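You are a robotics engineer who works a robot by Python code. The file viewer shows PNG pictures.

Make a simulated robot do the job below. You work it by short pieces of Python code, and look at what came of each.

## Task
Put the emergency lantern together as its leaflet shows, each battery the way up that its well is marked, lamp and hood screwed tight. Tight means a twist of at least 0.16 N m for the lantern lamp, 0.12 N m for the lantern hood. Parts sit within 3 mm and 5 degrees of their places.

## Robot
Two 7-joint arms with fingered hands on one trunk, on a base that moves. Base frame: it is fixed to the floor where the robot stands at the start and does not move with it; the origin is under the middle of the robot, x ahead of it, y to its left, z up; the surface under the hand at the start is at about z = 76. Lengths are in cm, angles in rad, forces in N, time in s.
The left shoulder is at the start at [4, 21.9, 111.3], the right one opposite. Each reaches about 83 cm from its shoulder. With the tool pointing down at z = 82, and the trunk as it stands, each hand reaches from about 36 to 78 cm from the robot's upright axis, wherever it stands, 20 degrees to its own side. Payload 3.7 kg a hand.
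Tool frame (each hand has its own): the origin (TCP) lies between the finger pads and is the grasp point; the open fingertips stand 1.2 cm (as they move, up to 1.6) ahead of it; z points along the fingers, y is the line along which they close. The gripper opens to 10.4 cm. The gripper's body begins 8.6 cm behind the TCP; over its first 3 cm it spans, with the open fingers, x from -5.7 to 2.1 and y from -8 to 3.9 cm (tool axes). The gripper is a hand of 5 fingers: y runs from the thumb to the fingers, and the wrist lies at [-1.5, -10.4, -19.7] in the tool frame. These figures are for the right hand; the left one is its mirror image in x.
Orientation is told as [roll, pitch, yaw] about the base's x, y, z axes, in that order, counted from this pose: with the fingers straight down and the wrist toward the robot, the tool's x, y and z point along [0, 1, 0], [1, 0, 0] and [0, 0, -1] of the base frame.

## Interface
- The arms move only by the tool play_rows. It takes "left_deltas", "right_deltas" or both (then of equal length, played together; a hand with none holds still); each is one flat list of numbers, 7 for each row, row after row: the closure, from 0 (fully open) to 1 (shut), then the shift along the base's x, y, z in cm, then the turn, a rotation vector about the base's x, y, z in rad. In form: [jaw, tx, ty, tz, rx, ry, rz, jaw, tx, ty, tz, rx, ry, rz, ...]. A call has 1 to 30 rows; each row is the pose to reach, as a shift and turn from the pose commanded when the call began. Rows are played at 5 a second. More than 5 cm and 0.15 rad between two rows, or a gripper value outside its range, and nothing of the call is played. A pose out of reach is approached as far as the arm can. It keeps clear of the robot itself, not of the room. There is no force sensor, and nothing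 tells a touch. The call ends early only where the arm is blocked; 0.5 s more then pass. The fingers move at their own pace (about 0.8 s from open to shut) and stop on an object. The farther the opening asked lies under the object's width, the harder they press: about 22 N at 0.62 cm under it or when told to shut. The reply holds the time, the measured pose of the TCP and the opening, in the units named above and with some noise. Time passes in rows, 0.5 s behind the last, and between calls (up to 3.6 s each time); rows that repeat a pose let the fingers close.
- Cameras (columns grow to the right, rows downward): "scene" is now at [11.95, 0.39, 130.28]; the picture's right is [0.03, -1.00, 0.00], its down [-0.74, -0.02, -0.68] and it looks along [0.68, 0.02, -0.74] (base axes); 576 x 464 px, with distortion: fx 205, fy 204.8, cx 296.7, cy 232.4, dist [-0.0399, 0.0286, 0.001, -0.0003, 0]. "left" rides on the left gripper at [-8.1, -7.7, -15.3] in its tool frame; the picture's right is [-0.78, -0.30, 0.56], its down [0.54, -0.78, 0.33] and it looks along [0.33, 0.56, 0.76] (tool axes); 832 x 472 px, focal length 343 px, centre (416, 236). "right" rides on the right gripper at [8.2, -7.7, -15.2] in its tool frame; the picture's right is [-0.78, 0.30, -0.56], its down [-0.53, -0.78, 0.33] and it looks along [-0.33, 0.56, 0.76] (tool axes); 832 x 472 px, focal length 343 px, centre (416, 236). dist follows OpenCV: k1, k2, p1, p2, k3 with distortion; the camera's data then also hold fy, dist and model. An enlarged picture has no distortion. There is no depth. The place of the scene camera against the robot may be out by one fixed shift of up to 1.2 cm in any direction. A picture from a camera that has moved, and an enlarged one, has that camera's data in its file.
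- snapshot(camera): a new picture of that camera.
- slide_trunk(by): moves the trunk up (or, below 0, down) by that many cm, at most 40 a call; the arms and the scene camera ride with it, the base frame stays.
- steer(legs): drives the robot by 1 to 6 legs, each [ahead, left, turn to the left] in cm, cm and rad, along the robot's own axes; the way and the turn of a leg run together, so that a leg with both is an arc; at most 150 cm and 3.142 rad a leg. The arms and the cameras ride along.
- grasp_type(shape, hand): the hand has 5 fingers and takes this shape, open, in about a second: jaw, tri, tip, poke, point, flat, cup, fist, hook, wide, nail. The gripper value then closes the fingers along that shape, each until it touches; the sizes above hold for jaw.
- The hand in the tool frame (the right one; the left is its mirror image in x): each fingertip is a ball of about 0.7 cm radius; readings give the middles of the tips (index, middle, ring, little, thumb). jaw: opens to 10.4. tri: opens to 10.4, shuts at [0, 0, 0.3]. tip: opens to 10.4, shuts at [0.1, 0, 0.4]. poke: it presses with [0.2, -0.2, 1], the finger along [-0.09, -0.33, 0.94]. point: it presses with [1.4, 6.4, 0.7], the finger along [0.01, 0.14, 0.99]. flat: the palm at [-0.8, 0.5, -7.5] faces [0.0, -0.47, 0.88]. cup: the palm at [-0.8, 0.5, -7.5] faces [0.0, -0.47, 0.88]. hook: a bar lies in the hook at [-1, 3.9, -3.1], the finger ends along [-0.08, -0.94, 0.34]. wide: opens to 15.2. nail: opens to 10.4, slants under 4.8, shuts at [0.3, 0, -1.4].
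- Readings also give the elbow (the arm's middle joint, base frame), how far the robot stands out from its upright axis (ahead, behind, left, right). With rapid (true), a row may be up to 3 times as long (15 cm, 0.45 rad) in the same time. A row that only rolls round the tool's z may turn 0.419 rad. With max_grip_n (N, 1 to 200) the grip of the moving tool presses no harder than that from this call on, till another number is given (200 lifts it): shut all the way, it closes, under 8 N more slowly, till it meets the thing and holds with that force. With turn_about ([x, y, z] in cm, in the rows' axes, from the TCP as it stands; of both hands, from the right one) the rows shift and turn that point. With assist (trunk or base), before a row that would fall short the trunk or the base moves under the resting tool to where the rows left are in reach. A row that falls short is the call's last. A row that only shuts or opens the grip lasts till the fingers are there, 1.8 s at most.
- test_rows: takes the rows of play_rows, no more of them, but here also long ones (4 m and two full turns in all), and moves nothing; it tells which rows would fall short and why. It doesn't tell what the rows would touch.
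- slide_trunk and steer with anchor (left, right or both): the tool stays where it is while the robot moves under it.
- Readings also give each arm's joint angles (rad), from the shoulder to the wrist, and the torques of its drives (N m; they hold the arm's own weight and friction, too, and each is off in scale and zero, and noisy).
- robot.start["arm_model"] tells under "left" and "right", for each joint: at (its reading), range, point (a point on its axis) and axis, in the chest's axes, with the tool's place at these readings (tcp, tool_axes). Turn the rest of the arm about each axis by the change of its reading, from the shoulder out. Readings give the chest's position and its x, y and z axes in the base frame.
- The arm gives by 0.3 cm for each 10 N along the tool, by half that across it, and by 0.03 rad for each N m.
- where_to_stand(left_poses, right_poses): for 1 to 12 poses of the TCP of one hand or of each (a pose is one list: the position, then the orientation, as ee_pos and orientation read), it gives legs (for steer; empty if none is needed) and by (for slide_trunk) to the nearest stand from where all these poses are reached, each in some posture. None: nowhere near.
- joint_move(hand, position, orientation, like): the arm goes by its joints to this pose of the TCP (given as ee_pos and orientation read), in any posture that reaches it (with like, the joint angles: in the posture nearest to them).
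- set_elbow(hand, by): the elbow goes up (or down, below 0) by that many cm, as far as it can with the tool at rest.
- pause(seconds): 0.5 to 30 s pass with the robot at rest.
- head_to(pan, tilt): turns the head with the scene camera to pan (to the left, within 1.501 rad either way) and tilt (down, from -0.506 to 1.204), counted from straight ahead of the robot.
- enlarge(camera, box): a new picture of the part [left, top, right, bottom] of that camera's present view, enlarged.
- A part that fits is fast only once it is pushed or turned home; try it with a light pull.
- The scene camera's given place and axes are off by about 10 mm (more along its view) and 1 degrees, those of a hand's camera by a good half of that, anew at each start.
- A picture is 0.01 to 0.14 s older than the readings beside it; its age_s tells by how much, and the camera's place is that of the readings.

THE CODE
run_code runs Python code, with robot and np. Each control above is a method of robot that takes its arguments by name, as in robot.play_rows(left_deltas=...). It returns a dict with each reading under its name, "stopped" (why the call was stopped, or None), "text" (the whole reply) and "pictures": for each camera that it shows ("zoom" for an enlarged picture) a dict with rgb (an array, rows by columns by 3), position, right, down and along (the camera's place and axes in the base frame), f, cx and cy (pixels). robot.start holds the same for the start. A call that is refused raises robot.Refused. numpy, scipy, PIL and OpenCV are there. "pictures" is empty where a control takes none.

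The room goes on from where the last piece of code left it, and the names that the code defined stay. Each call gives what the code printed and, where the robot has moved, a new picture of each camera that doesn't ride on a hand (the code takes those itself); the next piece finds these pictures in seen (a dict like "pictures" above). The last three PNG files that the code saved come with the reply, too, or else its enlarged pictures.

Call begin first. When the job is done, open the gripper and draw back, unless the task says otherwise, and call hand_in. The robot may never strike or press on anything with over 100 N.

Request:
begin()

```text
The code runs in /workdir/runs/start0.
time: 0.0
left_ee_pos: [45.56, 29.47, 108.52]
left_orientation: [-0.003, 0.002, -0.001]
left_gripper_width: 10.37
left_shape: jaw
left_fingertips: [[-0.61, 5.85, 0.29], [1.13, 5.97, 0.41], [2.84, 5.97, 0.01], [4.37, 5.67, -1.87], [0.02, -5.9, 0.14]]
left_joint angles: [1.319, 1.002, -0.604, 1.995, 1.22, -1.874, 0.716]
left_joint torques: [12.79, 1.67, 6.81, 0.34, -0.57, 0.77, 0.08]
left_elbow: [22.06, 48.0, 108.44]
right_ee_pos: [41.99, -7.29, 107.91]
right_orientation: [0.0, 0.002, -0.001]
right_gripper_width: 10.37
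right_shape: jaw
right_fingertips: [[0.63, 5.76, 0.28], [-1.07, 5.91, 0.46], [-2.79, 5.9, -0.01], [-4.31, 5.68, -1.86], [0.02, -5.85, 0.18]]
right_joint angles: [2.438, 0.539, -1.937, 2.075, 1.62, -1.262, 1.494]
right_joint torques: [10.66, -1.39, 4.34, -3.43, -0.76, 0.04, -0.06]
right_elbow: [22.6, -36.72, 132.39]
trunk travel left (down, up): [-35.0, 12.1]
robot x, y, heading: [0.02, 0.13, -0.002]
stands out: [53.2, 37.4, 56.0, 43.5]
chest position: [0.14, 0.11, 111.17]
chest axes: [[1.0, 0.0, -0.0015], [0.0, 1.0, -0.001], [0.0015, 0.001, 1.0]]
head pan, tilt: [0.026, 0.827]
at 0 s; pictures: scene
```

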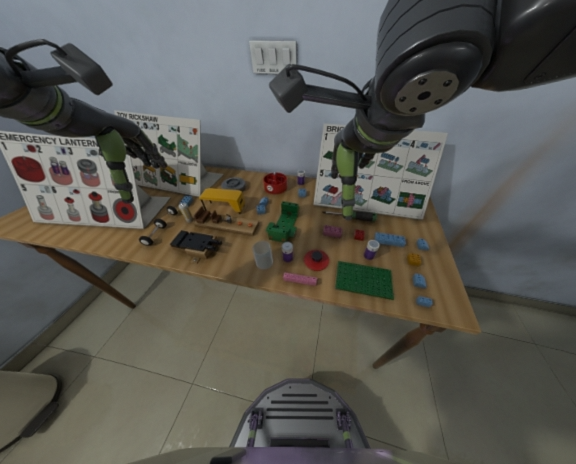

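```python
from PIL import Image
def save(p,name):
    Image.fromarray(p['rgb']).save(name)
print(robot.start.keys())
r=robot.enlarge(camera='scene',box=[0,120,160,240]); save(r['pictures']['zoom'],'a.png')
r=robot.enlarge(camera='scene',box=[200,160,340,290]); save(r['pictures']['zoom'],'b.png')
r=robot.enlarge(camera='scene',box=[310,200,450,320]); save(r['pictures']['zoom'],'c.png')
print({k:v for k,v in r['pictures']['zoom'].items() if k!='rgb'}, r['pictures']['zoom']['rgb'].shape)
```

```text
dict_keys(['stopped', 'text', 'time', 'left_ee_pos', 'left_orientation', 'left_gripper_width', 'left_shape', 'left_fingertips', 'left_joint angles', 'left_joint torques', 'left_elbow', 'right_ee_pos', 'right_orientation', 'right_gripper_width', 'right_shape', 'right_fingertips', 'right_joint angles', 'right_joint torques', 'right_elbow', 'trunk travel left (down, up)', 'robot x, y, heading', 'stands out', 'chest position', 'chest axes', 'head pan, tilt', 'pictures', 'arm_model'])
{'position': array([ 11.95,   0.39, 130.28]), 'right': array([ 2.630e-02, -9.997e-01,  9.000e-04]), 'down': array([-0.7372, -0.02  , -0.6753]), 'along': array([ 0.6751,  0.0171, -0.7375]), 'f': 776.2, 'cx': -31.8, 'cy': 124.9, 'age_s': 0.11} (461, 576, 3)
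at 0 s; pictures: a.png, b.png, c.png
```

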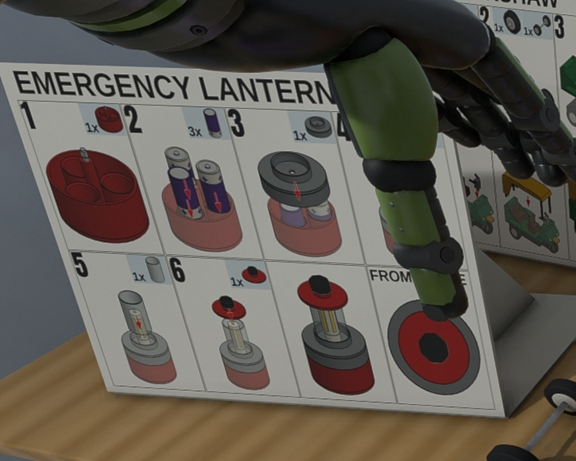

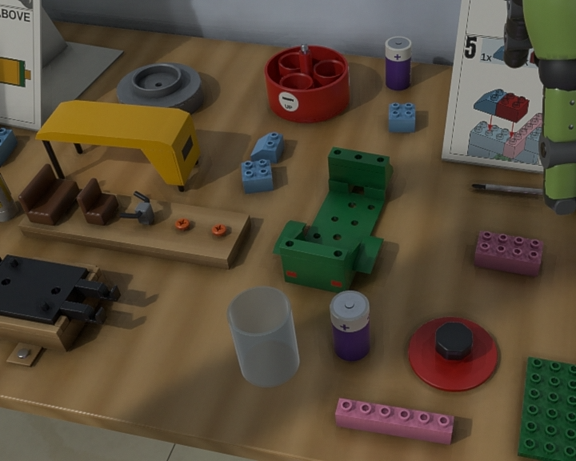

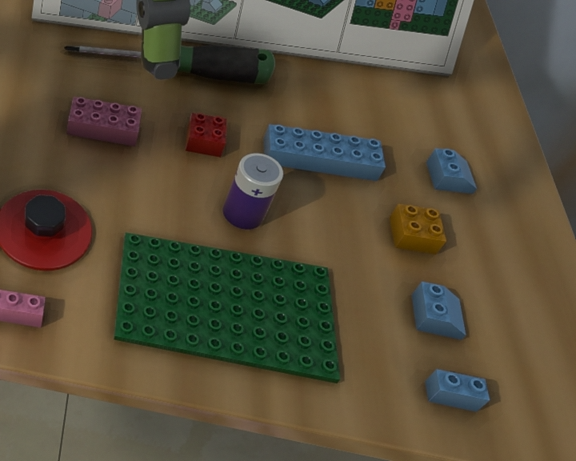

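```python
r=robot.snapshot(camera='left'); save(r['pictures']['left'],'a.png'); print({k:v for k,v in r['pictures']['left'].items() if k!='rgb'})
r=robot.snapshot(camera='right'); save(r['pictures']['right'],'b.png'); print({k:v for k,v in r['pictures']['right'].items() if k!='rgb'})
r=robot.enlarge(camera='scene',box=[120,160,260,270]); save(r['pictures']['zoom'],'c.png')
print(robot.start['arm_model'])
print({k:v for k,v in robot.start['pictures']['scene'].items() if k!='rgb'})
```

```text
{'position': array([ 37.91,  21.34, 123.77]), 'right': array([-0.2962, -0.7768, -0.5558]), 'down': array([-0.7767,  0.5346, -0.3332]), 'along': array([ 0.5559,  0.333 , -0.7616]), 'f': 342.9, 'cx': 416.0, 'cy': 236.0, 'age_s': 0.119}
{'position': array([ 34.4 ,   0.76, 123.1 ]), 'right': array([ 0.2955, -0.7764,  0.5566]), 'down': array([-0.7774, -0.5341, -0.3323]), 'along': array([ 0.5553, -0.3345, -0.7614]), 'f': 342.9, 'cx': 416.0, 'cy': 236.0, 'age_s': 0.128}
{'left': {'at': [1.31895, 1.00182, -0.60476, 1.99526, 1.22086, -1.87483, 0.71576], 'range': [[-1.15192, 2.96706], [-0.40143, 2.56563], [-2.56563, 2.56563], [0.03491, 2.51327], [-2.86234, 2.86234], [-2.00713, 2.00713], [-3.00197, 3.00197]], 'point': [[3.84, 14.96, 0.08], [3.84, 21.81, 0.09], [8.8, 29.83, -1.18], [21.73, 47.92, -2.77], [26.92, 43.33, 3.85], [34.76, 30.85, 17.24], [38.07, 30.85, 12.86]], 'axis': [[0.0, -1.0, -0.001], [0.2477, -0.0009, 0.9688], [-0.522, -0.8425, 0.1327], [0.5306, -0.4426, -0.7229], [-0.3935, 0.6268, -0.6726], [-0.5233, -0.7542, -0.3966], [-0.6034, -0.0007, 0.7975]], 'slides': [False, False, False, False, False, False, False], 'tcp': [45.24, 29.37, -2.46], 'tool_axes': [[0.0001, 1.0, 0.001], [1.0, -0.0001, 0.002], [0.002, 0.001, -1.0]]}, 'right': {'at': [2.43822, 0.53896, -1.93697, 2.07555, 1.61984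, -1.26117, 1.49435], 'range': [[-1.15192, 2.96706], [-0.40143, 2.56563], [-2.56563, 2.56563], [0.03491, 2.51327], [-2.86234, 2.86234], [-2.00713, 2.00713], [-3.00197, 3.00197]], 'point': [[3.84, -15.17, 0.05], [3.84, -22.02, 0.04], [9.11, -26.91, 6.28], [22.58, -36.72, 21.09], [26.38, -27.94, 20.51], [31.2, -9.03, 16.57], [34.52, -9.03, 12.18]], 'axis': [[0.0, -1.0, -0.001], [0.7636, 0.0006, -0.6457], [0.5541, -0.5139, 0.6549], [-0.5944, 0.3065, 0.7435], [0.2421, 0.9498, -0.198], [0.7951, -0.0773, 0.6015], [0.6033, 0.0007, -0.7975]], 'slides': [False, False, False, False, False, False, False], 'tcp': [41.69, -7.51, -3.14], 'tool_axes': [[0.0002, 1.0, 0.0011], [1.0, -0.0002, 0.0019], [0.0019, 0.0011, -1.0]]}}
{'position': array([ 11.95,   0.39, 130.28]), 'right': array([ 2.630e-02, -9.997e-01,  9.000e-04]), 'down': array([-0.7372, -0.02  , -0.6753]), 'along': array([ 0.6751,  0.0171, -0.7375]), 'f': 205.0, 'cx': 296.7, 'cy': 232.4, 'fy': 204.8, 'dist': array([-0.0399,  0.0286,  0.001 , -0.0003,  0.    ]), 'model': 'radial', 'age_s': 0.11}
at 0 s; pictures: a.png, b.png, c.png
```

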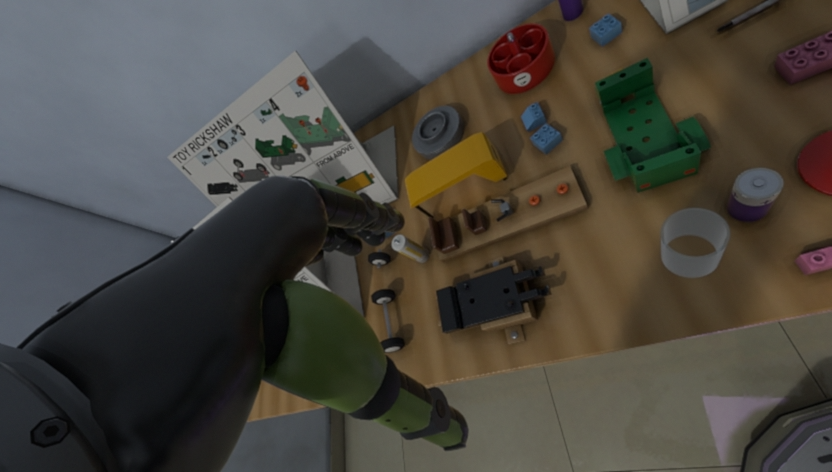

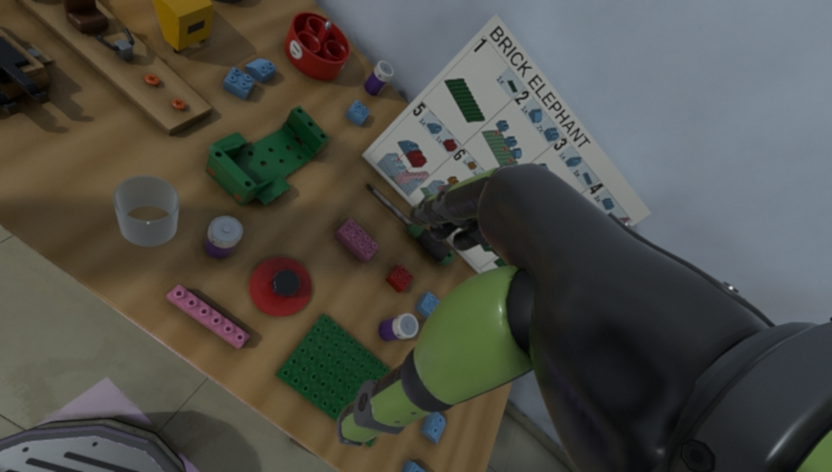

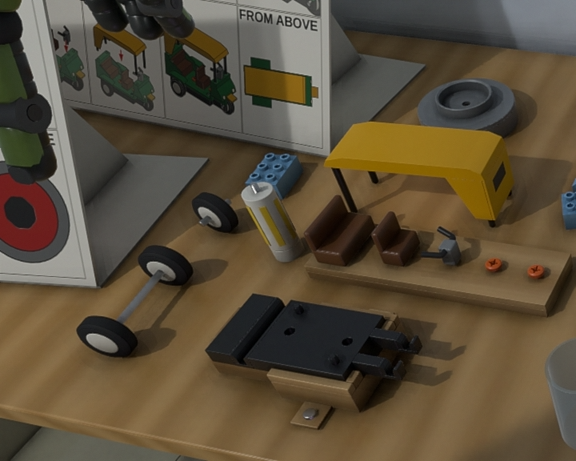

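```python
import cv2, json
from scipy.spatial.transform import Rotation as Rot
np.set_printoptions(precision=3,suppress=True,linewidth=150)
R0=np.array([[0,1,0],[1,0,0],[0,0,-1.]]).T
def rpy2R(o): return Rot.from_euler('xyz',o).as_matrix()@R0
def R2rpy(R): return Rot.from_matrix(R@R0.T).as_euler('xyz')
S={'last':robot.start}
def upd(r):
    if 'left_ee_pos' in r: S['last']=r
    return r
def meas(h):
    r=S['last']; return np.array(r[h+'_ee_pos'],float), rpy2R(r[h+'_orientation'])
CMD={h:list(meas(h)) for h in ('left','right')}
JAW={'left':0.,'right':0.}
def sync(h): CMD[h]=list(meas(h))
def ray(p,u,v):
    if 'dist' in p and p.get('dist') is not None:
        K=np.array([[p['f'],0,p['cx']],[0,p.get('fy',p['f']),p['cy']],[0,0,1]])
        x,y=cv2.undistortPoints(np.array([[[u,v]]],float),K,np.array(p['dist']))[0,0]
    else: x,y=(u-p['cx'])/p['f'],(v-p['cy'])/p['f']
    d=np.array(p['along'])+x*np.array(p['right'])+y*np.array(p['down'])
    return np.array(p['position'],float),d/np.linalg.norm(d)
def onz(p,u,v,z):
    o,d=ray(p,u,v); return o+d*(z-o[2])/d[2]
def proj(p,X):
    X=np.atleast_2d(X)-np.array(p['position'])
    z=X@np.array(p['along']); x=X@np.array(p['right'])/z; y=X@np.array(p['down'])/z
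    if p.get('dist') is not None:
        k1,k2,p1,p2,k3=p['dist']; r2=x*x+y*y; f=1+k1*r2+k2*r2*r2
        x,y=x*f+2*p1*x*y+p2*(r2+2*x*x), y*f+p1*(r2+2*y*y)+2*p2*x*y
    return np.c_[p['cx']+p['f']*x,p['cy']+p.get('fy',p['f'])*y]
def tri(obs):
    A=np.zeros((3,3));b=np.zeros(3);rs=[ray(*o) for o in obs]
    for o,d in rs:
        M=np.eye(3)-np.outer(d,d);A+=M;b+=M@o
    X=np.linalg.solve(A,b)
    return X,[round(float(np.linalg.norm(np.cross(X-o,d))),2) for o,d in rs]
def mkrows(h,wps,step=3.0,rstep=0.12):
    # wps: list of (pos,R,jaw)
    p0,Rr0=CMD[h]; pp,Rp,jp=p0,Rr0,JAW[h]; rows=[]
    for p,R,j in wps:
        p=pp if p is None else np.array(p,float); R=Rp if R is None else R; j=jp if j is None else j
        rv=Rot.from_matrix(R@Rp.T).as_rotvec()
        n=max(1,int(np.ceil(max(np.linalg.norm(p-pp)/step,np.linalg.norm(rv)/rstep)-1e-9)))
        for i in range(1,n+1):
            t=i/n
            rows.append((pp+(p-pp)*t,Rot.from_rotvec(rv*t).as_matrix()@Rp,j))
        pp,Rp,jp=p,R,j
    return rows
def flat(h,rows):
    p0,Rr0=CMD[h]; out=[]
    for p,R,j in rows: out+= [float(j)]+[float(a) for a in p-p0]+[float(a) for a in Rot.from_matrix(R@Rr0.T).as_rotvec()]
    return out
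def play(h,rows,verbose=True,**kw):
    for i in range(0,len(rows),30):
        ch=rows[i:i+30]
        r=upd(robot.play_rows(**{h+'_deltas':flat(h,ch)},**kw))
        JAW[h]=ch[-1][2]
        if r['stopped']:
            print('STOPPED',r['stopped']); print(r['text'][:600]); sync(h); break
        CMD[h]=[ch[-1][0].copy(),ch[-1][1].copy()]
    if verbose: st(h)
    return r
def st(h):
    r=S['last']; p,R=meas(h)
    print(h,'t',r['time'],'pos',p,'err',p-CMD[h][0],'rerr',Rot.from_matrix(R@CMD[h][1].T).as_rotvec(),'w',r[h+'_gripper_width'])
def go(h,p=None,R=None,j=None,step=3.0,rstep=0.12,**kw):
    return play(h,mkrows(h,[(p,R,j)],step,rstep),**kw)
def test(h,wps):
    rows=mkrows(h,wps,1e3,1e3)
    r=robot.test_rows(**{h+'_deltas':flat(h,rows)}); return r['text']
def snap(c,name=None):
    r=robot.snapshot(camera=c); p=r['pictures'][c]
    if name: save(p,name)
    return p
def zoom(c,box,name=None):
    r=robot.enlarge(camera=c,box=[int(b) for b in box]); p=r['pictures']['zoom']
    if name: save(p,name)
    return p
P0={c:snap(c) for c in ('scene','left','right')}
r=go('left',CMD['left'][0]+[-4,0,12])
print(r['text'])
zoom('scene',[0,125,80,225],'a.png');zoom('scene',[65,125,145,225],'b.png')
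```

```text
left t 2.1 pos [ 41.5   29.46 120.66] err [-0.06 -0.01  0.14] rerr [0. 0. 0.] w 10.37
time: 2.1
left_ee_pos: [41.5, 29.46, 120.66]
left_orientation: [-0.003, 0.002, -0.001]
left_gripper_width: 10.37
left_shape: jaw
left_fingertips: [[-0.61, 5.85, 0.29], [1.13, 5.97, 0.41], [2.84, 5.97, 0.01], [4.37, 5.67, -1.87], [0.02, -5.9, 0.14]]
left_joint angles: [1.998, 1.026, -1.042, 1.813, 1.541, -1.929, 0.752]
left_joint torques: [11.16, -2.91, 6.26, -0.42, -0.6, 0.68, 0.05]
left_elbow: [19.91, 48.25, 119.39]
right_ee_pos: [41.99, -7.29, 107.92]
right_orientation: [-0.002, 0.002, -0.001]
right_gripper_width: 10.37
right_shape: jaw
right_fingertips: [[0.63, 5.76, 0.28], [-1.07, 5.91, 0.46], [-2.79, 5.9, -0.01], [-4.31, 5.68, -1.86], [0.02, -5.85, 0.18]]
right_joint angles: [2.442, 0.538, -1.937, 2.07, 1.627, -1.262, 1.489]
right_joint torques: [10.58, -1.12, 4.4, -3.95, -0.75, 0.03, -0.08]
right_elbow: [22.55, -36.67, 131.93]
left joints allow a turn about the tool's z of: [1.745, -1.745]
trunk travel left (down, up): [-35.0, 12.1]
robot x, y, heading: [0.02, 0.13, -0.002]
stands out: [49.6, 37.5, 55.8, 43.4]
chest position: [0.19, 0.1, 111.0]
chest axes: [[1.0, 0.0, -0.0012], [0.0, 1.0, -0.0009], [0.0012, 0.0009, 1.0]]
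head pan, tilt: [0.026, 0.827]
at 2 s; pictures: scene, a.png, b.png
```

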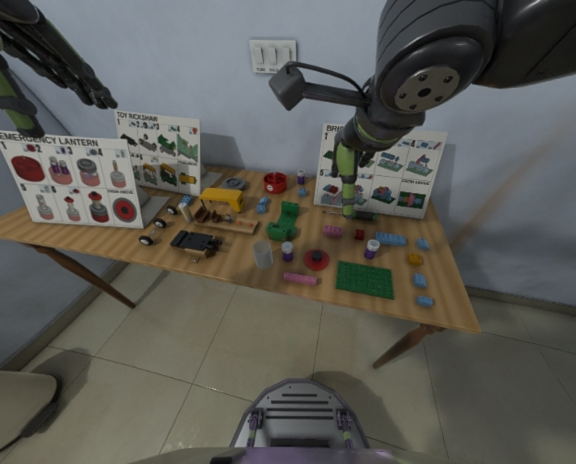

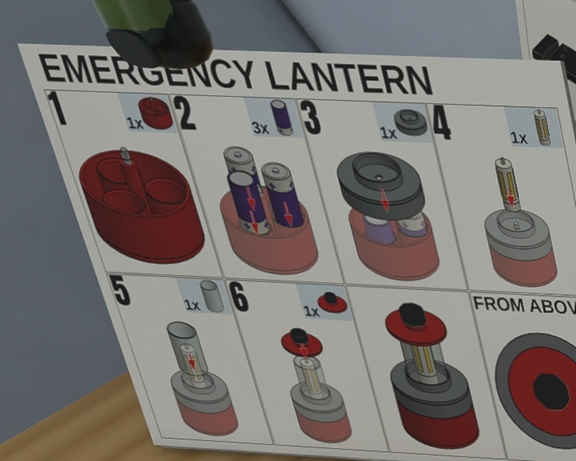

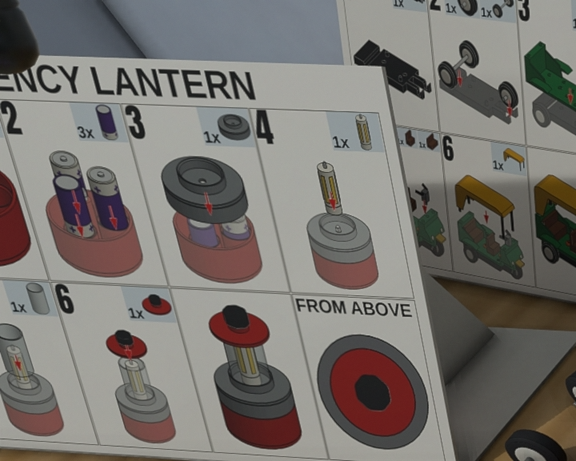

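```python
zoom('scene',[10,145,80,190],'a.png');zoom('scene',[70,145,140,190],'b.png');zoom('scene',[250,160,314,204],'c.png')
```

```text
at 2 s; pictures: a.png, b.png, c.png
```

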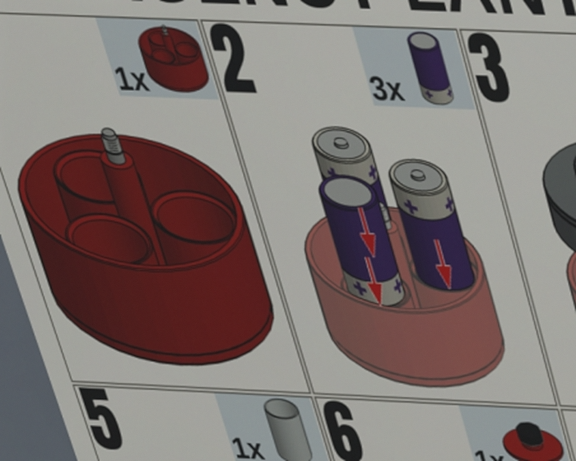

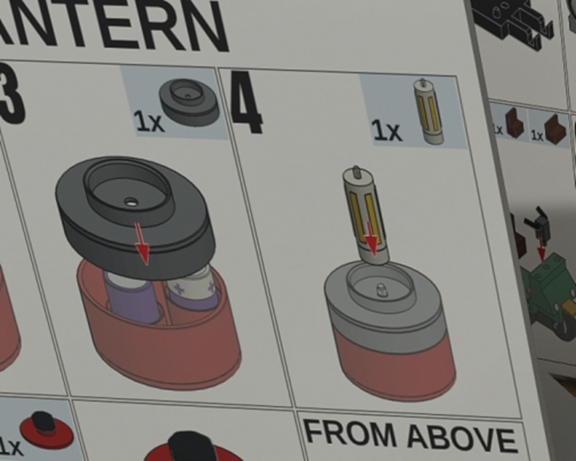

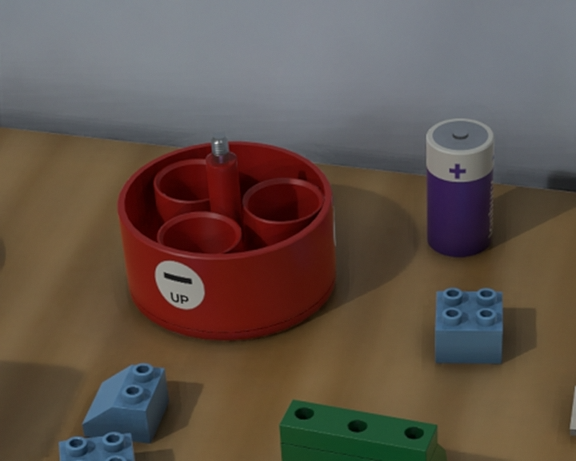

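```python
sc=seen['scene']
pl,pr=P0['left'],P0['right']
zs=zoom('scene',[250,160,314,204])
print('stud',tri([(zs,220,139),(pl,510,35),(pr,329,24)]))
print('bat3 top',tri([(zs,460,134),(pr,384,69)]))
zs2=zoom('scene',[200,160,340,290])
print('bat1 top',tri([(zs2,350,303),(pl,759,182),(pr,226,229)]))
print('hood top',tri([(zs2,454,336),(pr,286,283)]))
print('globe top',tri([(zs2,260,308),(pl,695,232),(pr,146,198)]))
print('deck hole',tri([(zs2,160,80),(pl,437,124)]))
zs3=zoom('scene',[310,200,450,320])
print('bat2 top',tri([(zs3,260,168),(pr,406,326)]))
zs4=zoom('scene',[120,160,260,270])
print('lamp top',tri([(zs4,256,186),(pl,397,240)]))
for n,(u,v) in dict(tl=(0,238),tr=(480,333),bk=(235,169),bk2=(400,180),lf1=(142,228),lf2=(32,222),el1=(314,205),el2=(424,219),rk=(200,196)).items(): print(n,onz(sc,u,v,76))
```

```text
stud (array([86.731, 11.271, 85.409]), [0.33, 0.52, 0.23])
bat3 top (array([86.463,  0.573, 85.679]), [0.08, 0.08])
bat1 top (array([49.98 ,  4.405, 82.89 ]), [0.32, 0.28, 0.42])
hood top (array([48.64 , -4.416, 80.116]), [0.39, 0.39])
globe top (array([48.146, 11.544, 84.4  ]), [0.34, 0.32, 0.42])
deck hole (array([85.382, 28.486, 81.563]), [0.88, 0.88])
bat2 top (array([ 50.198, -20.517,  83.706]), [0.61, 0.61])
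lamp top (array([68.971, 43.215, 82.576]), [0.67, 0.67])
tl [ 56.368 101.927  76.   ]
tr [ 28.802 -44.892  76.   ]
bk [104.077  33.896  76.   ]
bk2 [ 96.63  -46.533  76.   ]
lf1 [62.196 58.913 76.   ]
lf2 [64.221 99.905 76.   ]
el1 [76.873 -5.035 76.   ]
el2 [ 69.88  -47.341  76.   ]
rk [81.713 43.943 76.   ]
at 2 s; pictures: 019_zoom.png, 020_zoom.png, 021_zoom.png
```

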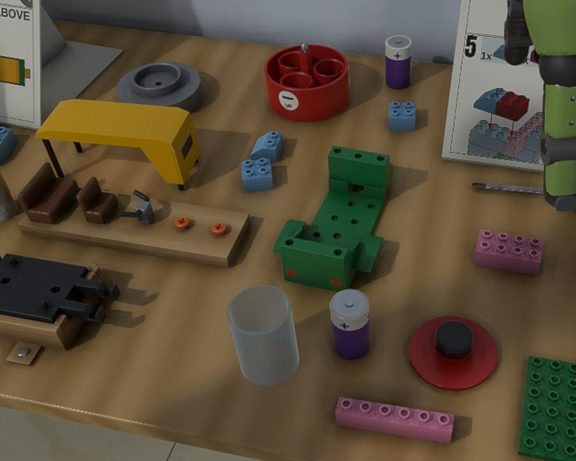

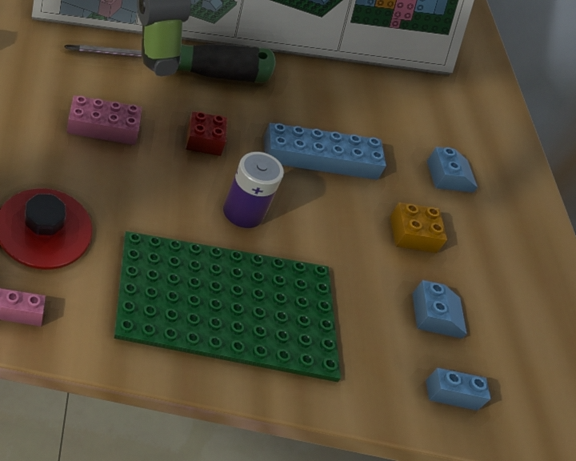

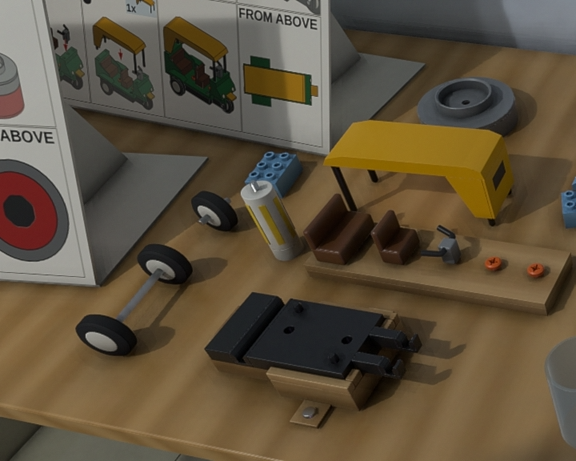

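```python
DATA=[]
def Rz(a): return Rot.from_euler('z',a).as_matrix()
def Ry(a): return Rot.from_euler('y',a).as_matrix()
def Rx(a): return Rot.from_euler('x',a).as_matrix()
poses=[([52,-12,100],[0,0,0]),([52,-8,98],[0,0,0.6]),([55,0,98],[0,0,1.1]),([55,5,100],[0.3,-0.2,0.7]),([55,-5,100],[0.3,0.2,0.3]),([50,-15,100],[0,-0.3,1.2]),([48,-25,102],[0.3,0,0.9])]
print(test('right',[(np.array(p,float),rpy2R(o),0) for p,o in poses]))
poses_l=[([48,32,100],[0,0,0]),([52,25,98],[0,0,-0.6]),([55,15,98],[0,0,-1.1]),([55,15,100],[-0.3,-0.2,-0.7]),([55,22,100],[-0.3,0.2,-0.3]),([50,30,100],[0,-0.3,-1.2]),([48,35,102],[-0.3,0,-0.9])]
print(test('left',[(np.array(p,float),rpy2R(o),0) for p,o in poses_l]))
```

```text
every row is in reach
right fingertips at the last pose, as now bent (base frame): [[51.0, -20.2, 102.0], [52.3, -21.1, 101.4], [53.7, -22.2, 101.3], [55.1, -23.6, 102.7], [44.2, -29.7, 101.9]]
every row is in reach
left fingertips at the last pose, as now bent (base frame): [[51.0, 30.1, 102.0], [52.3, 31.0, 101.4], [53.7, 32.0, 101.3], [55.1, 33.4, 102.7], [44.2, 39.6, 101.9]]
at 2 s; pictures: scene
```

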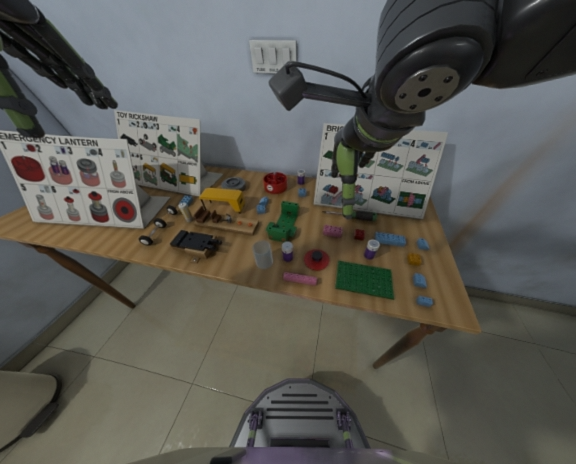

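```python
def rec(c):
    r=robot.snapshot(camera=c); p=r['pictures'][c]; p['cam']=c
    if 'left_ee_pos' in r: upd(r)
    DATA.append(p); return p
for p,o in poses:
    r=go('right',p,rpy2R(o)); 
    if r['stopped']: break
    upd(robot.pause(seconds=0.5)); rec('right')
def mont(ps,name,cols=2,sc=0.6):
    ims=[cv2.resize(p['rgb'],None,fx=sc,fy=sc,interpolation=cv2.INTER_AREA) for p in ps]
    while len(ims)%cols: ims.append(ims[0]*0)
    Image.fromarray(np.vstack([np.hstack(ims[i:i+cols]) for i in range(0,len(ims),cols)])).save(name)
mont(DATA,'a.png')
print(robot.snapshot(camera='right').keys())
```

```text
right t 4.2 pos [ 52.   -12.19 100.08] err [ 0.   -0.19  0.08] rerr [-0.002  0.002 -0.001] w 10.37
right t 6.2 pos [51.97 -8.13 98.16] err [-0.03 -0.13  0.16] rerr [ 0.003 -0.006 -0.001] w 10.37
right t 8.3 pos [54.9  -0.07 98.14] err [-0.1  -0.07  0.14] rerr [ 0.003 -0.005  0.004] w 10.37
right t 10.2 pos [ 54.92   4.88 100.07] err [-0.08 -0.12  0.07] rerr [-0.    -0.003 -0.001] w 10.37
right t 12.1 pos [ 54.91  -5.21 100.11] err [-0.09 -0.21  0.11] rerr [ 0.001 -0.001 -0.001] w 10.37
right t 15.0 pos [ 49.98 -15.29 100.17] err [-0.02 -0.29  0.17] rerr [ 0.007  0.    -0.003] w 10.37
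right t 17.3 pos [ 47.94 -25.05 102.01] err [-0.06 -0.05  0.01] rerr [0.    0.002 0.003] w 10.37
dict_keys(['stopped', 'text', 'taken', 'pictures'])
at 18 s; pictures: scene, a.png
```

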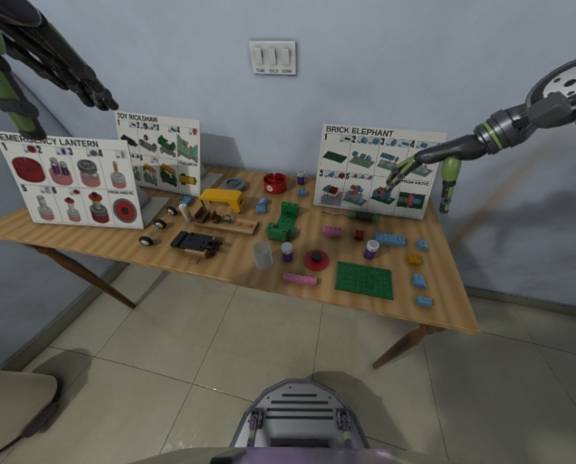

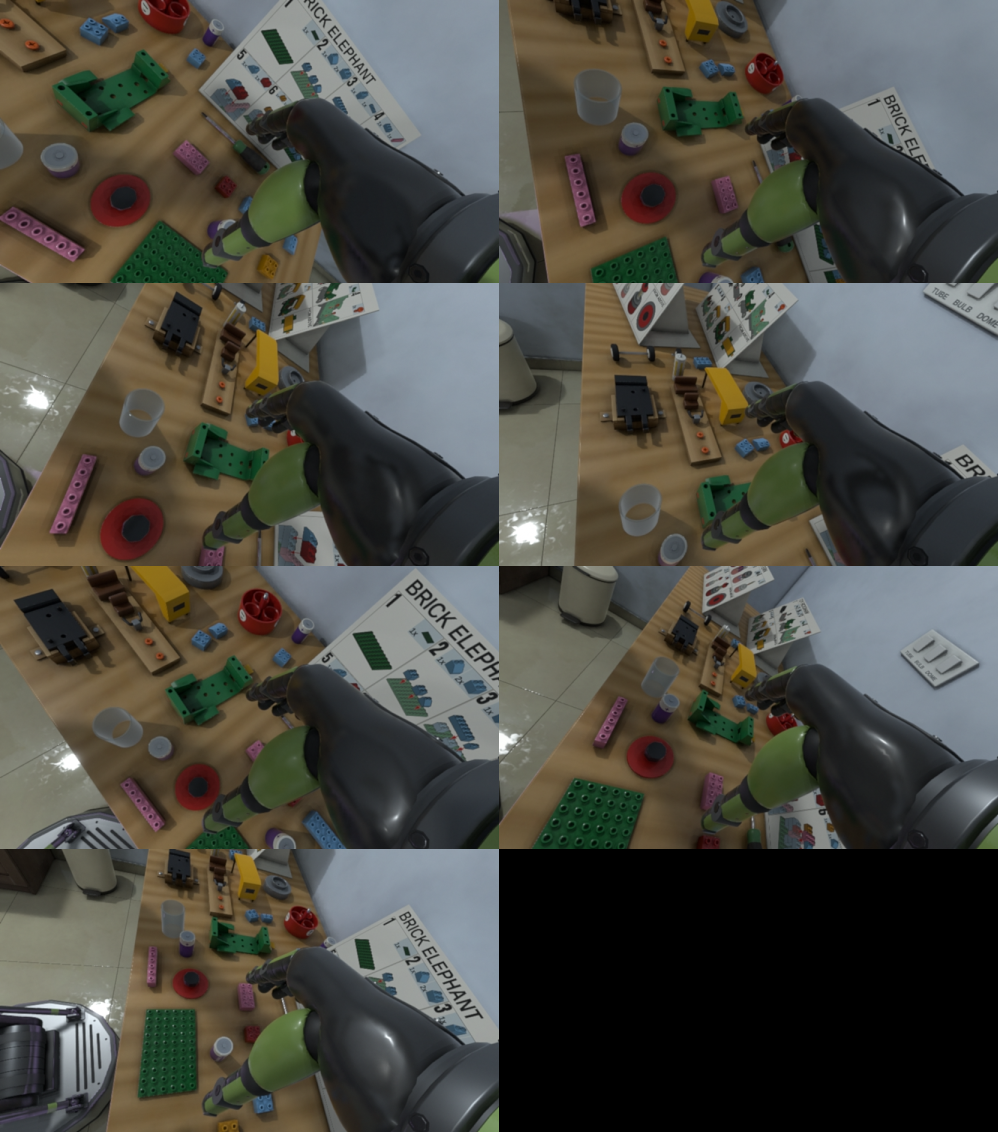

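```python
def recz(c,box):
    p=zoom(c,box); p['cam']=c; DATA.append(p); return p
for b in ([120,150,260,262],[220,160,360,272],[300,120,450,240],[300,210,450,330],[0,110,200,270]):
    recz('scene',b)
n0=len(DATA)
for p,o in poses_l:
    r=go('left',p,rpy2R(o)); 
    if r['stopped']: break
    upd(robot.pause(seconds=0.5)); rec('left')
mont(DATA[n0:],'a.png')
```

```text
left t 20.5 pos [ 48.02  31.85 100.21] err [ 0.02 -0.15  0.21] rerr [-0.003  0.002 -0.001] w 10.37
left t 22.6 pos [51.91 24.95 98.18] err [-0.09 -0.05  0.18] rerr [ 0.003 -0.001 -0.   ] w 10.37
left t 25.2 pos [54.93 15.07 98.11] err [-0.07  0.07  0.11] rerr [-0.002 -0.003 -0.002] w 10.37
left t 27.2 pos [ 54.91  15.01 100.11] err [-0.09  0.01  0.11] rerr [-0.002  0.001  0.004] w 10.37
left t 29.2 pos [ 54.78  22.14 100.21] err [-0.22  0.14  0.21] rerr [ 0.004 -0.003  0.002] w 10.37
left t 32.4 pos [ 49.92  29.97 100.14] err [-0.08 -0.03  0.14] rerr [-0.002  0.001  0.002] w 10.37
left t 34.3 pos [ 47.83  35.04 102.1 ] err [-0.17  0.04  0.1 ] rerr [0.002 0.    0.001] w 10.37
at 35 s; pictures: scene, a.png
```

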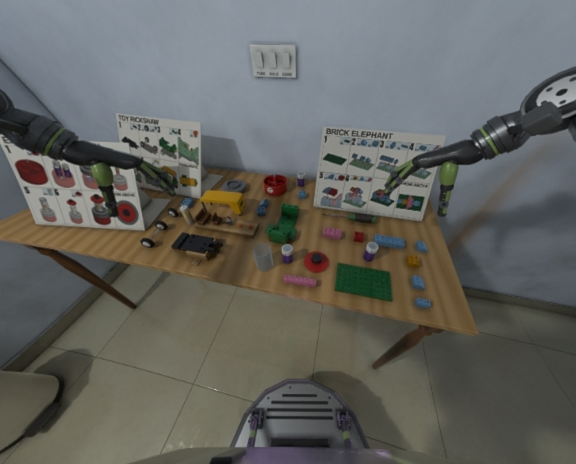

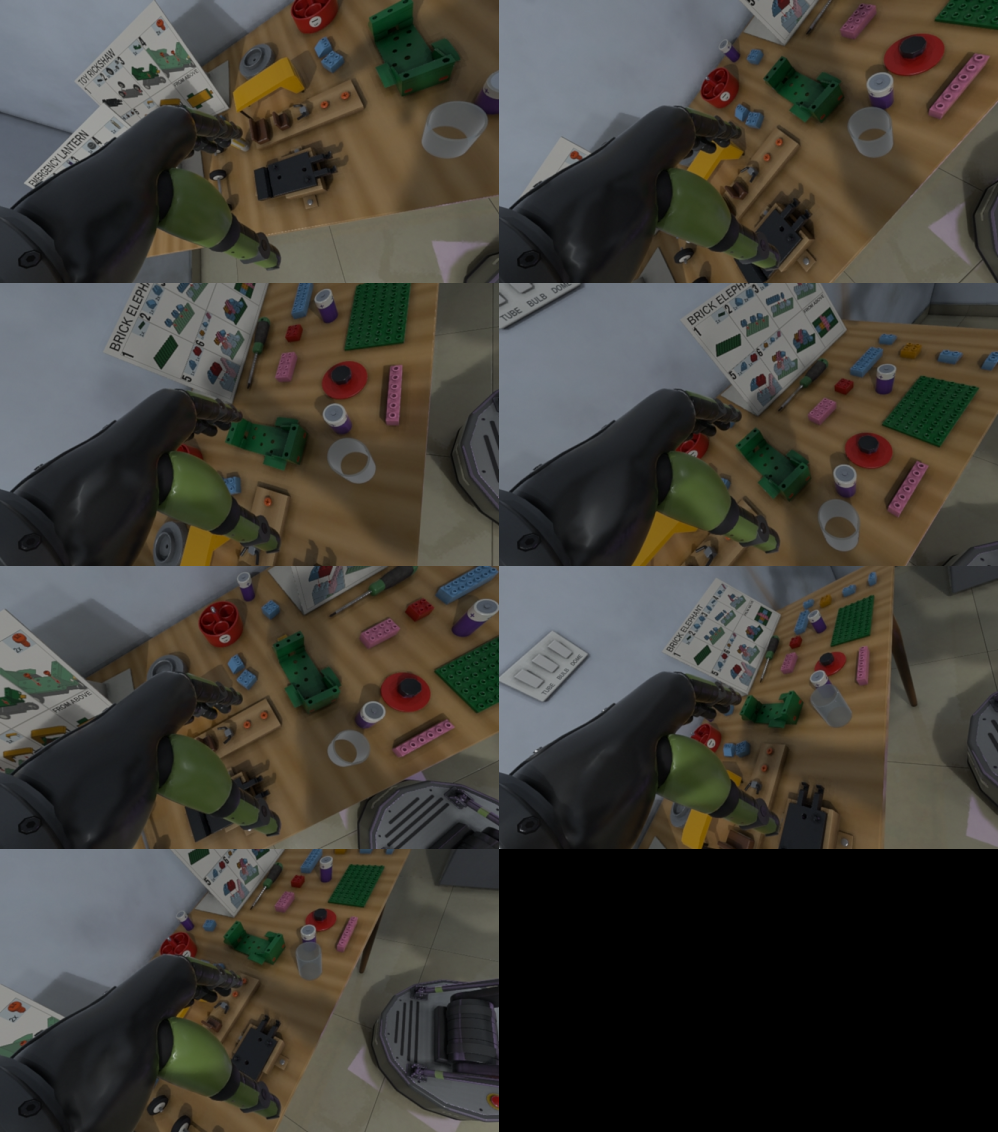

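```python
from scipy.optimize import least_squares
import time
for c in ('left','right'):
    P0[c]['cam']=c; DATA.append(P0[c])
sift=cv2.SIFT_create(nfeatures=4000,contrastThreshold=0.02)
def handmask(c):
    m=np.full((472,832),255,np.uint8)
    poly=np.array([[400,200],[470,165],[540,155],[660,225],[780,315],[832,315],[832,472],[510,472],[510,375],[390,450],[330,455],[330,405],[405,345],[430,295],[470,270],[400,235]])
    if c=='left': poly=np.c_[826-poly[:,0],poly[:,1]+5]; cv2.fillPoly(m,[poly+[-12,3]],0)
    cv2.fillPoly(m,[poly],0)
    return cv2.erode(m,np.ones((15,15),np.uint8))
def feats(p):
    g=cv2.cvtColor(p['rgb'],cv2.COLOR_RGB2GRAY)
    g=cv2.createCLAHE(2.0,(4,4)).apply(g)
    m=handmask(p['cam']) if p['rgb'].shape[1]==832 and abs(p['f']-343)<2 else None
    k,d=sift.detectAndCompute(g,m)
    d=np.sqrt(d/(d.sum(1,keepdims=True)+1e-6))
    p['kp']=np.array([a.pt for a in k])+0.25; p['de']=d
for p in DATA:
    if 'kp' not in p: feats(p)
def camR(p): return np.array([p['right'],p['down'],p['along']]).T
def nrm(p,uv): return np.c_[(uv[:,0]-p['cx'])/p['f'],(uv[:,1]-p['cy'])/p['f'],np.ones(len(uv))]
def pairres(o1,d1,o2,d2):
    d1=d1/np.linalg.norm(d1,axis=1,keepdims=True); d2=d2/np.linalg.norm(d2,axis=1,keepdims=True)
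    n=np.cross(d1,d2); nn=np.linalg.norm(n,axis=1); b=o2-o1
    t1=np.einsum('ij,ij->i',np.cross(b,d2),n)/nn**2; t2=np.einsum('ij,ij->i',np.cross(b,d1),n)/nn**2
    e=np.einsum('ij,ij->i',np.broadcast_to(b,n.shape),n)/nn
    X=(o1+d1*t1[:,None]+o2+d2*t2[:,None])/2
    return e,t1,t2,X,nn
bf=cv2.BFMatcher()
def allmatches(DATA):
    M=[]
    for i in range(len(DATA)):
        for j in range(i+1,len(DATA)):
            a,b=DATA[i],DATA[j]
            if np.linalg.norm(a['position']-b['position'])<5: continue
            mm=[m for m,n in bf.knnMatch(a['de'],b['de'],k=2) if m.distance<0.78*n.distance]
            if len(mm)<3: continue
            ia=np.array([m.queryIdx for m in mm]); ib=np.array([m.trainIdx for m in mm])
            na,nb=nrm(a,a['kp'][ia]),nrm(b,b['kp'][ib])
            e,t1,t2,X,nn=pairres(a['position'],na@camR(a).T,b['position'],nb@camR(b).T)
            ok=(abs(e)<1.0+0.02*t1)&(t1>15)&(t2>15)&(X[:,2]>70)&(X[:,2]<125)&(X[:,0]<110)&(X[:,0]>25)&(nn>0.08)
            for k in np.where(ok)[0]: M.append((i,j,*na[k],*nb[k]))
    return np.array(M)
M=allmatches(DATA); print(len(M))
CI={'left':0,'right':1,'scene':2}
def solve(DATA,M,x0=None,sp=0.05,sr=0.0012):
    N=len(DATA); ci=np.array([CI[p['cam']] for p in DATA]); O=np.array([p['position'] for p in DATA]); RR=np.array([Rot.from_matrix(camR(p)).as_matrix() for p in DATA])
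    I,J=M[:,0].astype(int),M[:,1].astype(int)
    def cams(x):
        d=x[:18].reshape(3,6)[ci]+x[18:].reshape(N,6)
        return O+np.einsum('nij,nj->ni',RR,d[:,:3]), RR@Rot.from_rotvec(d[:,3:]).as_matrix()
    def raw(x):
        o,R=cams(x)
        e,t1,t2,X,nn=pairres(o[I],np.einsum('nij,nj->ni',R[I],M[:,2:5]),o[J],np.einsum('nij,nj->ni',R[J],M[:,5:8]))
        return e/np.sqrt(t1**2+t2**2)*343,X
    def f(x):
        e=raw(x)[0]/0.5
        e=np.sign(e)*np.sqrt(np.log1p(e*e))
        return np.r_[e,(x[:18].reshape(3,6)/[.8,.8,.8,.015,.015,.015]).ravel(),(x[18:].reshape(N,6)/[sp,sp,sp,sr,sr,sr]).ravel()]
    s=least_squares(f,np.zeros(18+6*N) if x0 is None else x0,x_scale=np.tile([1,1,1,.02,.02,.02],N+3),max_nfev=60)
    return s,raw(s.x),raw(s.x*0)
t=time.time(); s,(e,X),(e0,_)=solve(DATA,M); print(time.time()-t)
print(s.x[:18].reshape(3,6)); print(np.median(abs(e0)),np.median(abs(e)),(abs(e)<1).mean())
print(np.sqrt(np.diag(np.linalg.inv(s.jac.T@s.jac)))[:18].reshape(3,6))
print(s.x[18:].reshape(-1,6)*[1,1,1,1000,1000,1000])
```

```text
9332
8.270479202270508
[[ 0.247 -0.465  0.247 -0.004 -0.    -0.004]
 [ 0.711  0.018  0.495  0.001  0.009 -0.001]
 [ 0.193  0.425  0.623  0.01   0.005  0.02 ]]
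1.7030156784840624 0.17919624380577245 0.8692670381483069
[[0.062 0.055 0.074 0.001 0.001 0.001]
 [0.061 0.052 0.073 0.001 0.001 0.001]
 [0.094 0.107 0.106 0.001 0.001 0.001]]
[[ 0.021  0.033  0.034  0.285  0.883  1.022]
 [-0.022 -0.001  0.061 -1.364 -0.829 -0.315]
 [ 0.011 -0.056 -0.015 -0.323  0.691 -0.643]
 [-0.029  0.018 -0.05   0.587 -0.284  0.89 ]
 [ 0.038  0.015  0.025 -0.288  0.465 -0.559]
 [-0.002  0.056  0.014 -1.077 -1.214  0.806]
 [ 0.014 -0.065 -0.013  2.129  0.422 -0.691]
 [ 0.     0.019  0.005 -0.152  0.015  0.667]
 [ 0.004  0.004 -0.017  0.113 -0.129 -0.202]
 [ 0.003 -0.019 -0.003 -0.086 -0.036 -0.549]
 [-0.009 -0.003  0.003  0.016 -0.075  0.253]
 [ 0.003  0.001  0.014  0.171  0.258 -0.044]
 [ 0.012  0.009 -0.021  0.273 -0.385  0.528]
 [ 0.002  0.006  0.036  0.173 -0.03   0.009]
 [-0.035  0.013 -0.018 -0.779  0.428 -0.072]
 [ 0.041 -0.02   0.002  0.948  0.779 -0.654]
 [-0.001 -0.024 -0.027  0.087 -0.762  0.558]
 [ 0.007  0.008  0.031 -0.672 -0.528 -0.082]
 [ 0.001 -0.006 -0.031  0.074  0.321 -0.558]
 [-0.026  0.014  0.029 -0.128  0.175  0.247]
 [-0.029  0.    -0.054  0.055 -0.077 -0.514]]
at 35 s; pictures: none, as the robot has not moved
```

```python
CAL={c:s.x[6*i:6*i+6].copy() for c,i in CI.items()}
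def fix(p,c):
    q=dict(p); R=Rot.from_matrix(camR(p)).as_matrix(); d=CAL[c]
    q['position']=np.array(p['position'])+R@d[:3]; R2=R@Rot.from_rotvec(d[3:]).as_matrix()
    q['right'],q['down'],q['along']=R2.T; q['cam']=c; q['raw']={k:p[k] for k in ('position','right','down','along')}
    return q
def snap(c,name=None):
    p=fix(robot.snapshot(camera=c)['pictures'][c],c)
    if name: save(p,name)
    return p
def zoom(c,box,name=None):
    p=fix(robot.enlarge(camera=c,box=[int(round(b)) for b in box])['pictures']['zoom'],c)
    if name: save(p,name)
    return p
def look(c,X,half=5,name=None):
    # enlarged picture about world point X, half = half height in cm
    p=snap(c); u,v=proj(p,X)[0]; H,W=p['rgb'].shape[:2]
    hh=max(half*p['f']/((np.array(X)-p['position'])@p['along']),H/16); ww=hh*W/H
    hh=min(hh,H/2);ww=min(ww,W/2)
    if not(0<u<W and 0<v<H): print('out of view',c,u,v)
    u=np.clip(u,ww,W-ww); v=np.clip(v,hh,H-hh)
    return zoom(c,[u-ww,v-hh,u+ww,v+hh],name)
F=[fix(p,p['cam']) for p in DATA]
pl,pr=fix(P0['left'],'left'),fix(P0['right'],'right')
zs,zs2,zs3,zs4=[fix(z,'scene') for z in (zs,zs2,zs3,zs4)]
print('stud',tri([(zs,220,139),(pl,510,35),(pr,329,24)]))
print('bat3 top',tri([(zs,460,134),(pr,384,69)]))
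print('bat1 top',tri([(zs2,350,302),(pl,759,182),(pr,226,229)]))
print('hood top',tri([(zs2,454,335),(pr,286,283)]))
print('globe top',tri([(zs2,260,307),(pl,695,232),(pr,146,198)]))
print('deck hole',tri([(zs2,160,80),(pl,437,124)]))
print('bat2 top',tri([(zs3,260,166),(pr,406,326)]))
print('lamp top',tri([(zs4,256,186),(pl,397,240)]))
g=abs(e)<0.5; h,b=np.histogram(X[g,2],bins=np.arange(74,84,0.2)); print([(round(a,1),int(c)) for a,c in zip(b,h)])
def ortho(p,z,x0=30,x1=105,y0=-55,y1=65,s=8):
    xs=x1-(np.arange(int((x1-x0)*s))+.5)/s; ys=y1-(np.arange(int((y1-y0)*s))+.5)/s
    XX,YY=np.meshgrid(xs,ys,indexing='ij'); uv=proj(p,np.c_[XX.ravel(),YY.ravel(),np.full(XX.size,z)]).reshape(*XX.shape,2).astype(np.float32)
    return cv2.remap(p['rgb'],uv[...,0],uv[...,1],cv2.INTER_LINEAR)
def grid(im,x0,x1,y0,y1,s,d=10):
    im=im.copy()
    for x in np.arange(np.ceil(x0/d)*d,x1,d):
        v=int((x1-x)*s); cv2.line(im,(0,v),(im.shape[1],v),(255,255,0),1); cv2.putText(im,'%g'%x,(2,v-2),0,0.45,(255,255,255),1)
    for y in np.arange(np.ceil(y0/d)*d,y1,d):
        u=int((y1-y)*s); cv2.line(im,(u,0),(u,im.shape[0]),(255,255,0),1); cv2.putText(im,'%g'%y,(u+2,12),0,0.45,(255,255,255),1)
    return im
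zz=zoom('scene',[130,130,480,350])
Image.fromarray(grid(ortho(zz,76),30,105,-55,65,8)).save('a.png')
```

```text
stud (array([89.5  , 10.584, 83.932]), [0.06, 0.06, 0.09])
bat3 top (array([90.144, -0.568, 83.802]), [0.08, 0.08])
bat1 top (array([50.818,  3.754, 82.232]), [0.06, 0.04, 0.07])
hood top (array([49.658, -5.231, 79.162]), [0.01, 0.01])
globe top (array([48.929, 10.98 , 83.877]), [0.09, 0.04, 0.09])
deck hole (array([87.617, 28.29 , 80.391]), [0.27, 0.27])
bat2 top (array([ 51.209, -21.74 ,  82.635]), [0.15, 0.15])
lamp top (array([68.598, 41.878, 83.77 ]), [0.1, 0.1])
[(np.float64(74.0), 2), (np.float64(74.2), 7), (np.float64(74.4), 4), (np.float64(74.6), 9), (np.float64(74.8), 11), (np.float64(75.0), 9), (np.float64(75.2), 18), (np.float64(75.4), 30), (np.float64(75.6), 81), (np.float64(75.8), 177), (np.float64(76.0), 212), (np.float64(76.2), 177), (np.float64(76.4), 178), (np.float64(76.6), 101), (np.float64(76.8), 86), (np.float64(77.0), 61), (np.float64(77.2), 69), (np.float64(77.4), 126), (np.float64(77.6), 109), (np.float64(77.8), 95), (np.float64(78.0), 77), (np.float64(78.2), 91), (np.float64(78.4), 57), (np.float64(78.6), 43), (np.float64(78.8), 67), (np.float64(79.0), 78), (np.float64(79.2), 84), (np.float64(79.4), 54), (np.float64(79.6), 92), (np.float64(79.8), 76), (np.float64(80.0), 74), (np.float64(80.2), 95), (np.float64(80.4), 95), (np.float64(80.6), 54), (np.float64(80.8), 81), (np.float64(81.0), 99), (np.float64(81.2), 31), (np.float64(81.4), 23), (np.float64(81.6), 29), (np.float64(81.8), 27), (np.float64(82.0), 47), (np.float64(82.2), 17), (np.float64(82.4), 27), (np.float64(82.6), 14), (np.float64(82.8), 24), (np.float64(83.0), 37), (np.float64(83.2), 15), (np.float64(83.4), 19), (np.float64(83.6), 43)]
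at 35 s; pictures: a.png
```

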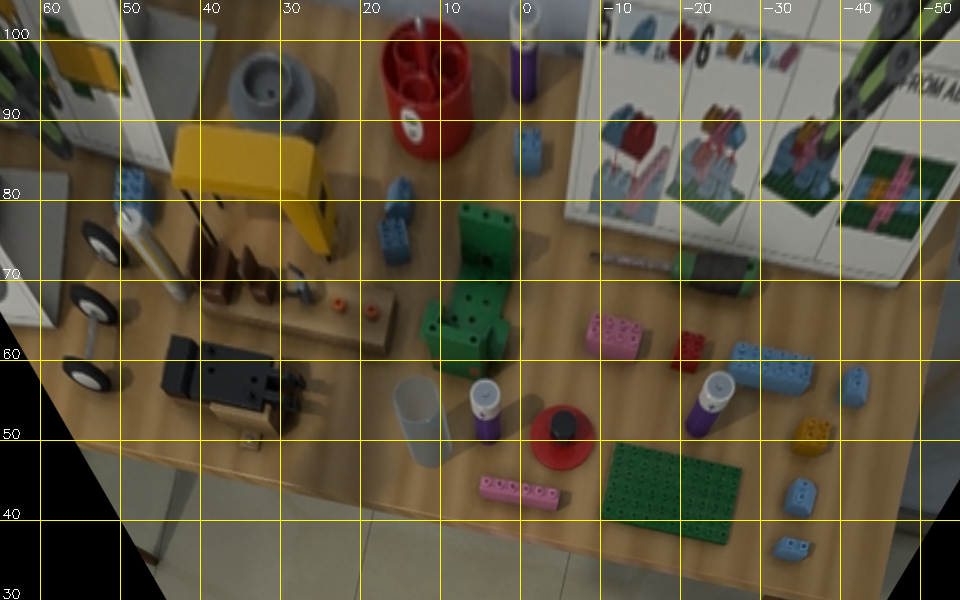

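```python
from scipy.ndimage import map_coordinates, gaussian_filter
def basis(n):
    n=np.array(n,float); n/=np.linalg.norm(n); a=np.array([1.,0,0]) if abs(n[0])<0.9 else np.array([0,1.,0])
    a=a-n*(a@n); a/=np.linalg.norm(a); return a,np.cross(n,a),n
def circ(c,r,n=(0,0,1),th=None):
    a,b,_=basis(n); th=np.linspace(0,2*np.pi,72,endpoint=False) if th is None else th
    return np.array(c)+r*(np.outer(np.cos(th),a)+np.outer(np.sin(th),b))
def over(p,items,name=None,sc=1):
    im=cv2.resize(p['rgb'],None,fx=sc,fy=sc,interpolation=cv2.INTER_CUBIC) if sc!=1 else p['rgb'].copy()
    cols=[(0,255,0),(0,255,255),(255,255,0),(255,0,255),(255,128,0)]
    for k,X in enumerate(items):
        for u,v in proj(p,X):
            if abs(u)<5000 and abs(v)<5000: cv2.circle(im,(int(u*sc*16-8),int(v*sc*16-8)),16,cols[k%5],-1,cv2.LINE_AA,4)
    if name: Image.fromarray(im).save(name)
    return im
def stack(ims,name,h=460,cols=2):
    ims=[cv2.resize(i,(int(i.shape[1]*h/i.shape[0]),h)) if i.shape[0]!=h else i for i in ims]
    rows=[np.hstack(ims[i:i+cols]) for i in range(0,len(ims),cols)]; W=max(r.shape[1] for r in rows)
    Image.fromarray(np.vstack([np.pad(r,((0,0),(0,W-r.shape[1]),(0,0))) for r in rows])).save(name)
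def edgefit(model,x0,pics,wins=(10,6,3),prior=None,thr=2.0,verbose=True):
    # model(x,pic)-> (pts Nx3, tangents Nx3)
    x=np.array(x0,float); x00=x.copy()
    ims=[gaussian_filter(p['rgb'].astype(np.float32),(1.2,1.2,0)) for p in pics]
    for w in wins:
        obs=[]
        for p,im in zip(pics,ims):
            Xp,T=model(x,p); uv=proj(p,Xp); t=proj(p,Xp+0.01*T)-uv; t/=np.linalg.norm(t,axis=1,keepdims=True); n=np.c_[-t[:,1],t[:,0]]
            ss=np.arange(-w-1,w+1.01,0.5); Q=uv[:,None]+n[:,None]*ss[None,:,None]-0.5
            pr=np.stack([map_coordinates(im[...,k],[Q[...,1],Q[...,0]],order=1,mode='nearest') for k in range(3)],-1)
            g=np.linalg.norm(pr[:,2:]-pr[:,:-2],axis=2); s2=ss[1:-1]
            k=(g*np.exp(-0.5*(s2/w)**2)).argmax(1); gm=g[np.arange(len(k)),k]
            H,W=im.shape[:2]
            ok=(gm>thr)&(k>0)&(k<len(s2)-1)&(uv[:,0]>2)&(uv[:,0]<W-2)&(uv[:,1]>2)&(uv[:,1]<H-2)
            obs.append((p,ok,uv+n*s2[k][:,None],n))
        def f(x):
            r=[np.einsum('ij,ij->i',proj(p,model(x,p)[0])-q,n)[ok] for p,ok,q,n in obs]
            if prior is not None: r.append((x-x00)/np.array(prior)*0.3)
            return np.concatenate(r)
        s=least_squares(f,x,loss='cauchy',f_scale=max(0.8,w/5)); x=s.x
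    if verbose: print('fit',x,'med',round(float(np.median(abs(s.fun))),2),'inl',round(float((abs(s.fun)<1.5).mean()),2),'n',len(s.fun))
    return x
def cpts(c,r,p,n=(0,0,1),part='all',N=60):
    a,b,n=basis(n); v=p['position']-np.array(c); a0=np.arctan2(v@b,v@a)
    lo,hi={'all':(-np.pi,np.pi),'near':(-1.35,1.35),'far':(np.pi-1.45,np.pi+1.45)}[part]
    th=a0+np.linspace(lo,hi,N if part=='all' else N//2,endpoint=False)
    return circ(c,r,n,th),np.outer(-np.sin(th),a)+np.outer(np.cos(th),b)
def spts(c,r,h0,h1,p,n=(0,0,1),N=15):
    a,b,n=basis(n); v=p['position']-np.array(c); d=np.hypot(v@a,v@b); a0=np.arctan2(v@b,v@a); da=np.arccos(min(r/d,1))
    P=np.vstack([circ(c,r,n,np.array([a0+s*da]))+np.outer(np.linspace(h0,h1,N),n) for s in (1,-1)])
    return P,np.tile(n,(len(P),1))
def cat(*l): return np.vstack([a for a,b in l]),np.vstack([b for a,b in l])
def cylm(x,p): # x,y,ztop,r,zbot
    return cat(cpts([x[0],x[1],x[2]],x[3],p,part='far'),spts([x[0],x[1],0],x[3],x[4]+.4,x[2]-.4,p),cpts([x[0],x[1],x[4]],x[3],p,part='near'))
ims=[]
for c0,r0 in (([50.8,3.75,82.1],1.65),([48.9,11,83.9],2.4)):
    ps=[look(c,np.array(c0)-[0,0,3.5],5.5) for c in ('scene','left','right')]
    x=edgefit(cylm,[*c0,r0,76],ps)
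    ims+=[over(p,[cylm(x,p)[0]]) for p in ps]
stack(ims,'a.png',h=380,cols=3)
```

```text
fit [50.831  3.761 81.793  1.654 75.816] med 0.92 inl 0.64 n 234
fit [49.058 11.057 83.364  2.617 75.885] med 0.5 inl 0.7 n 249
at 35 s; pictures: a.png
```

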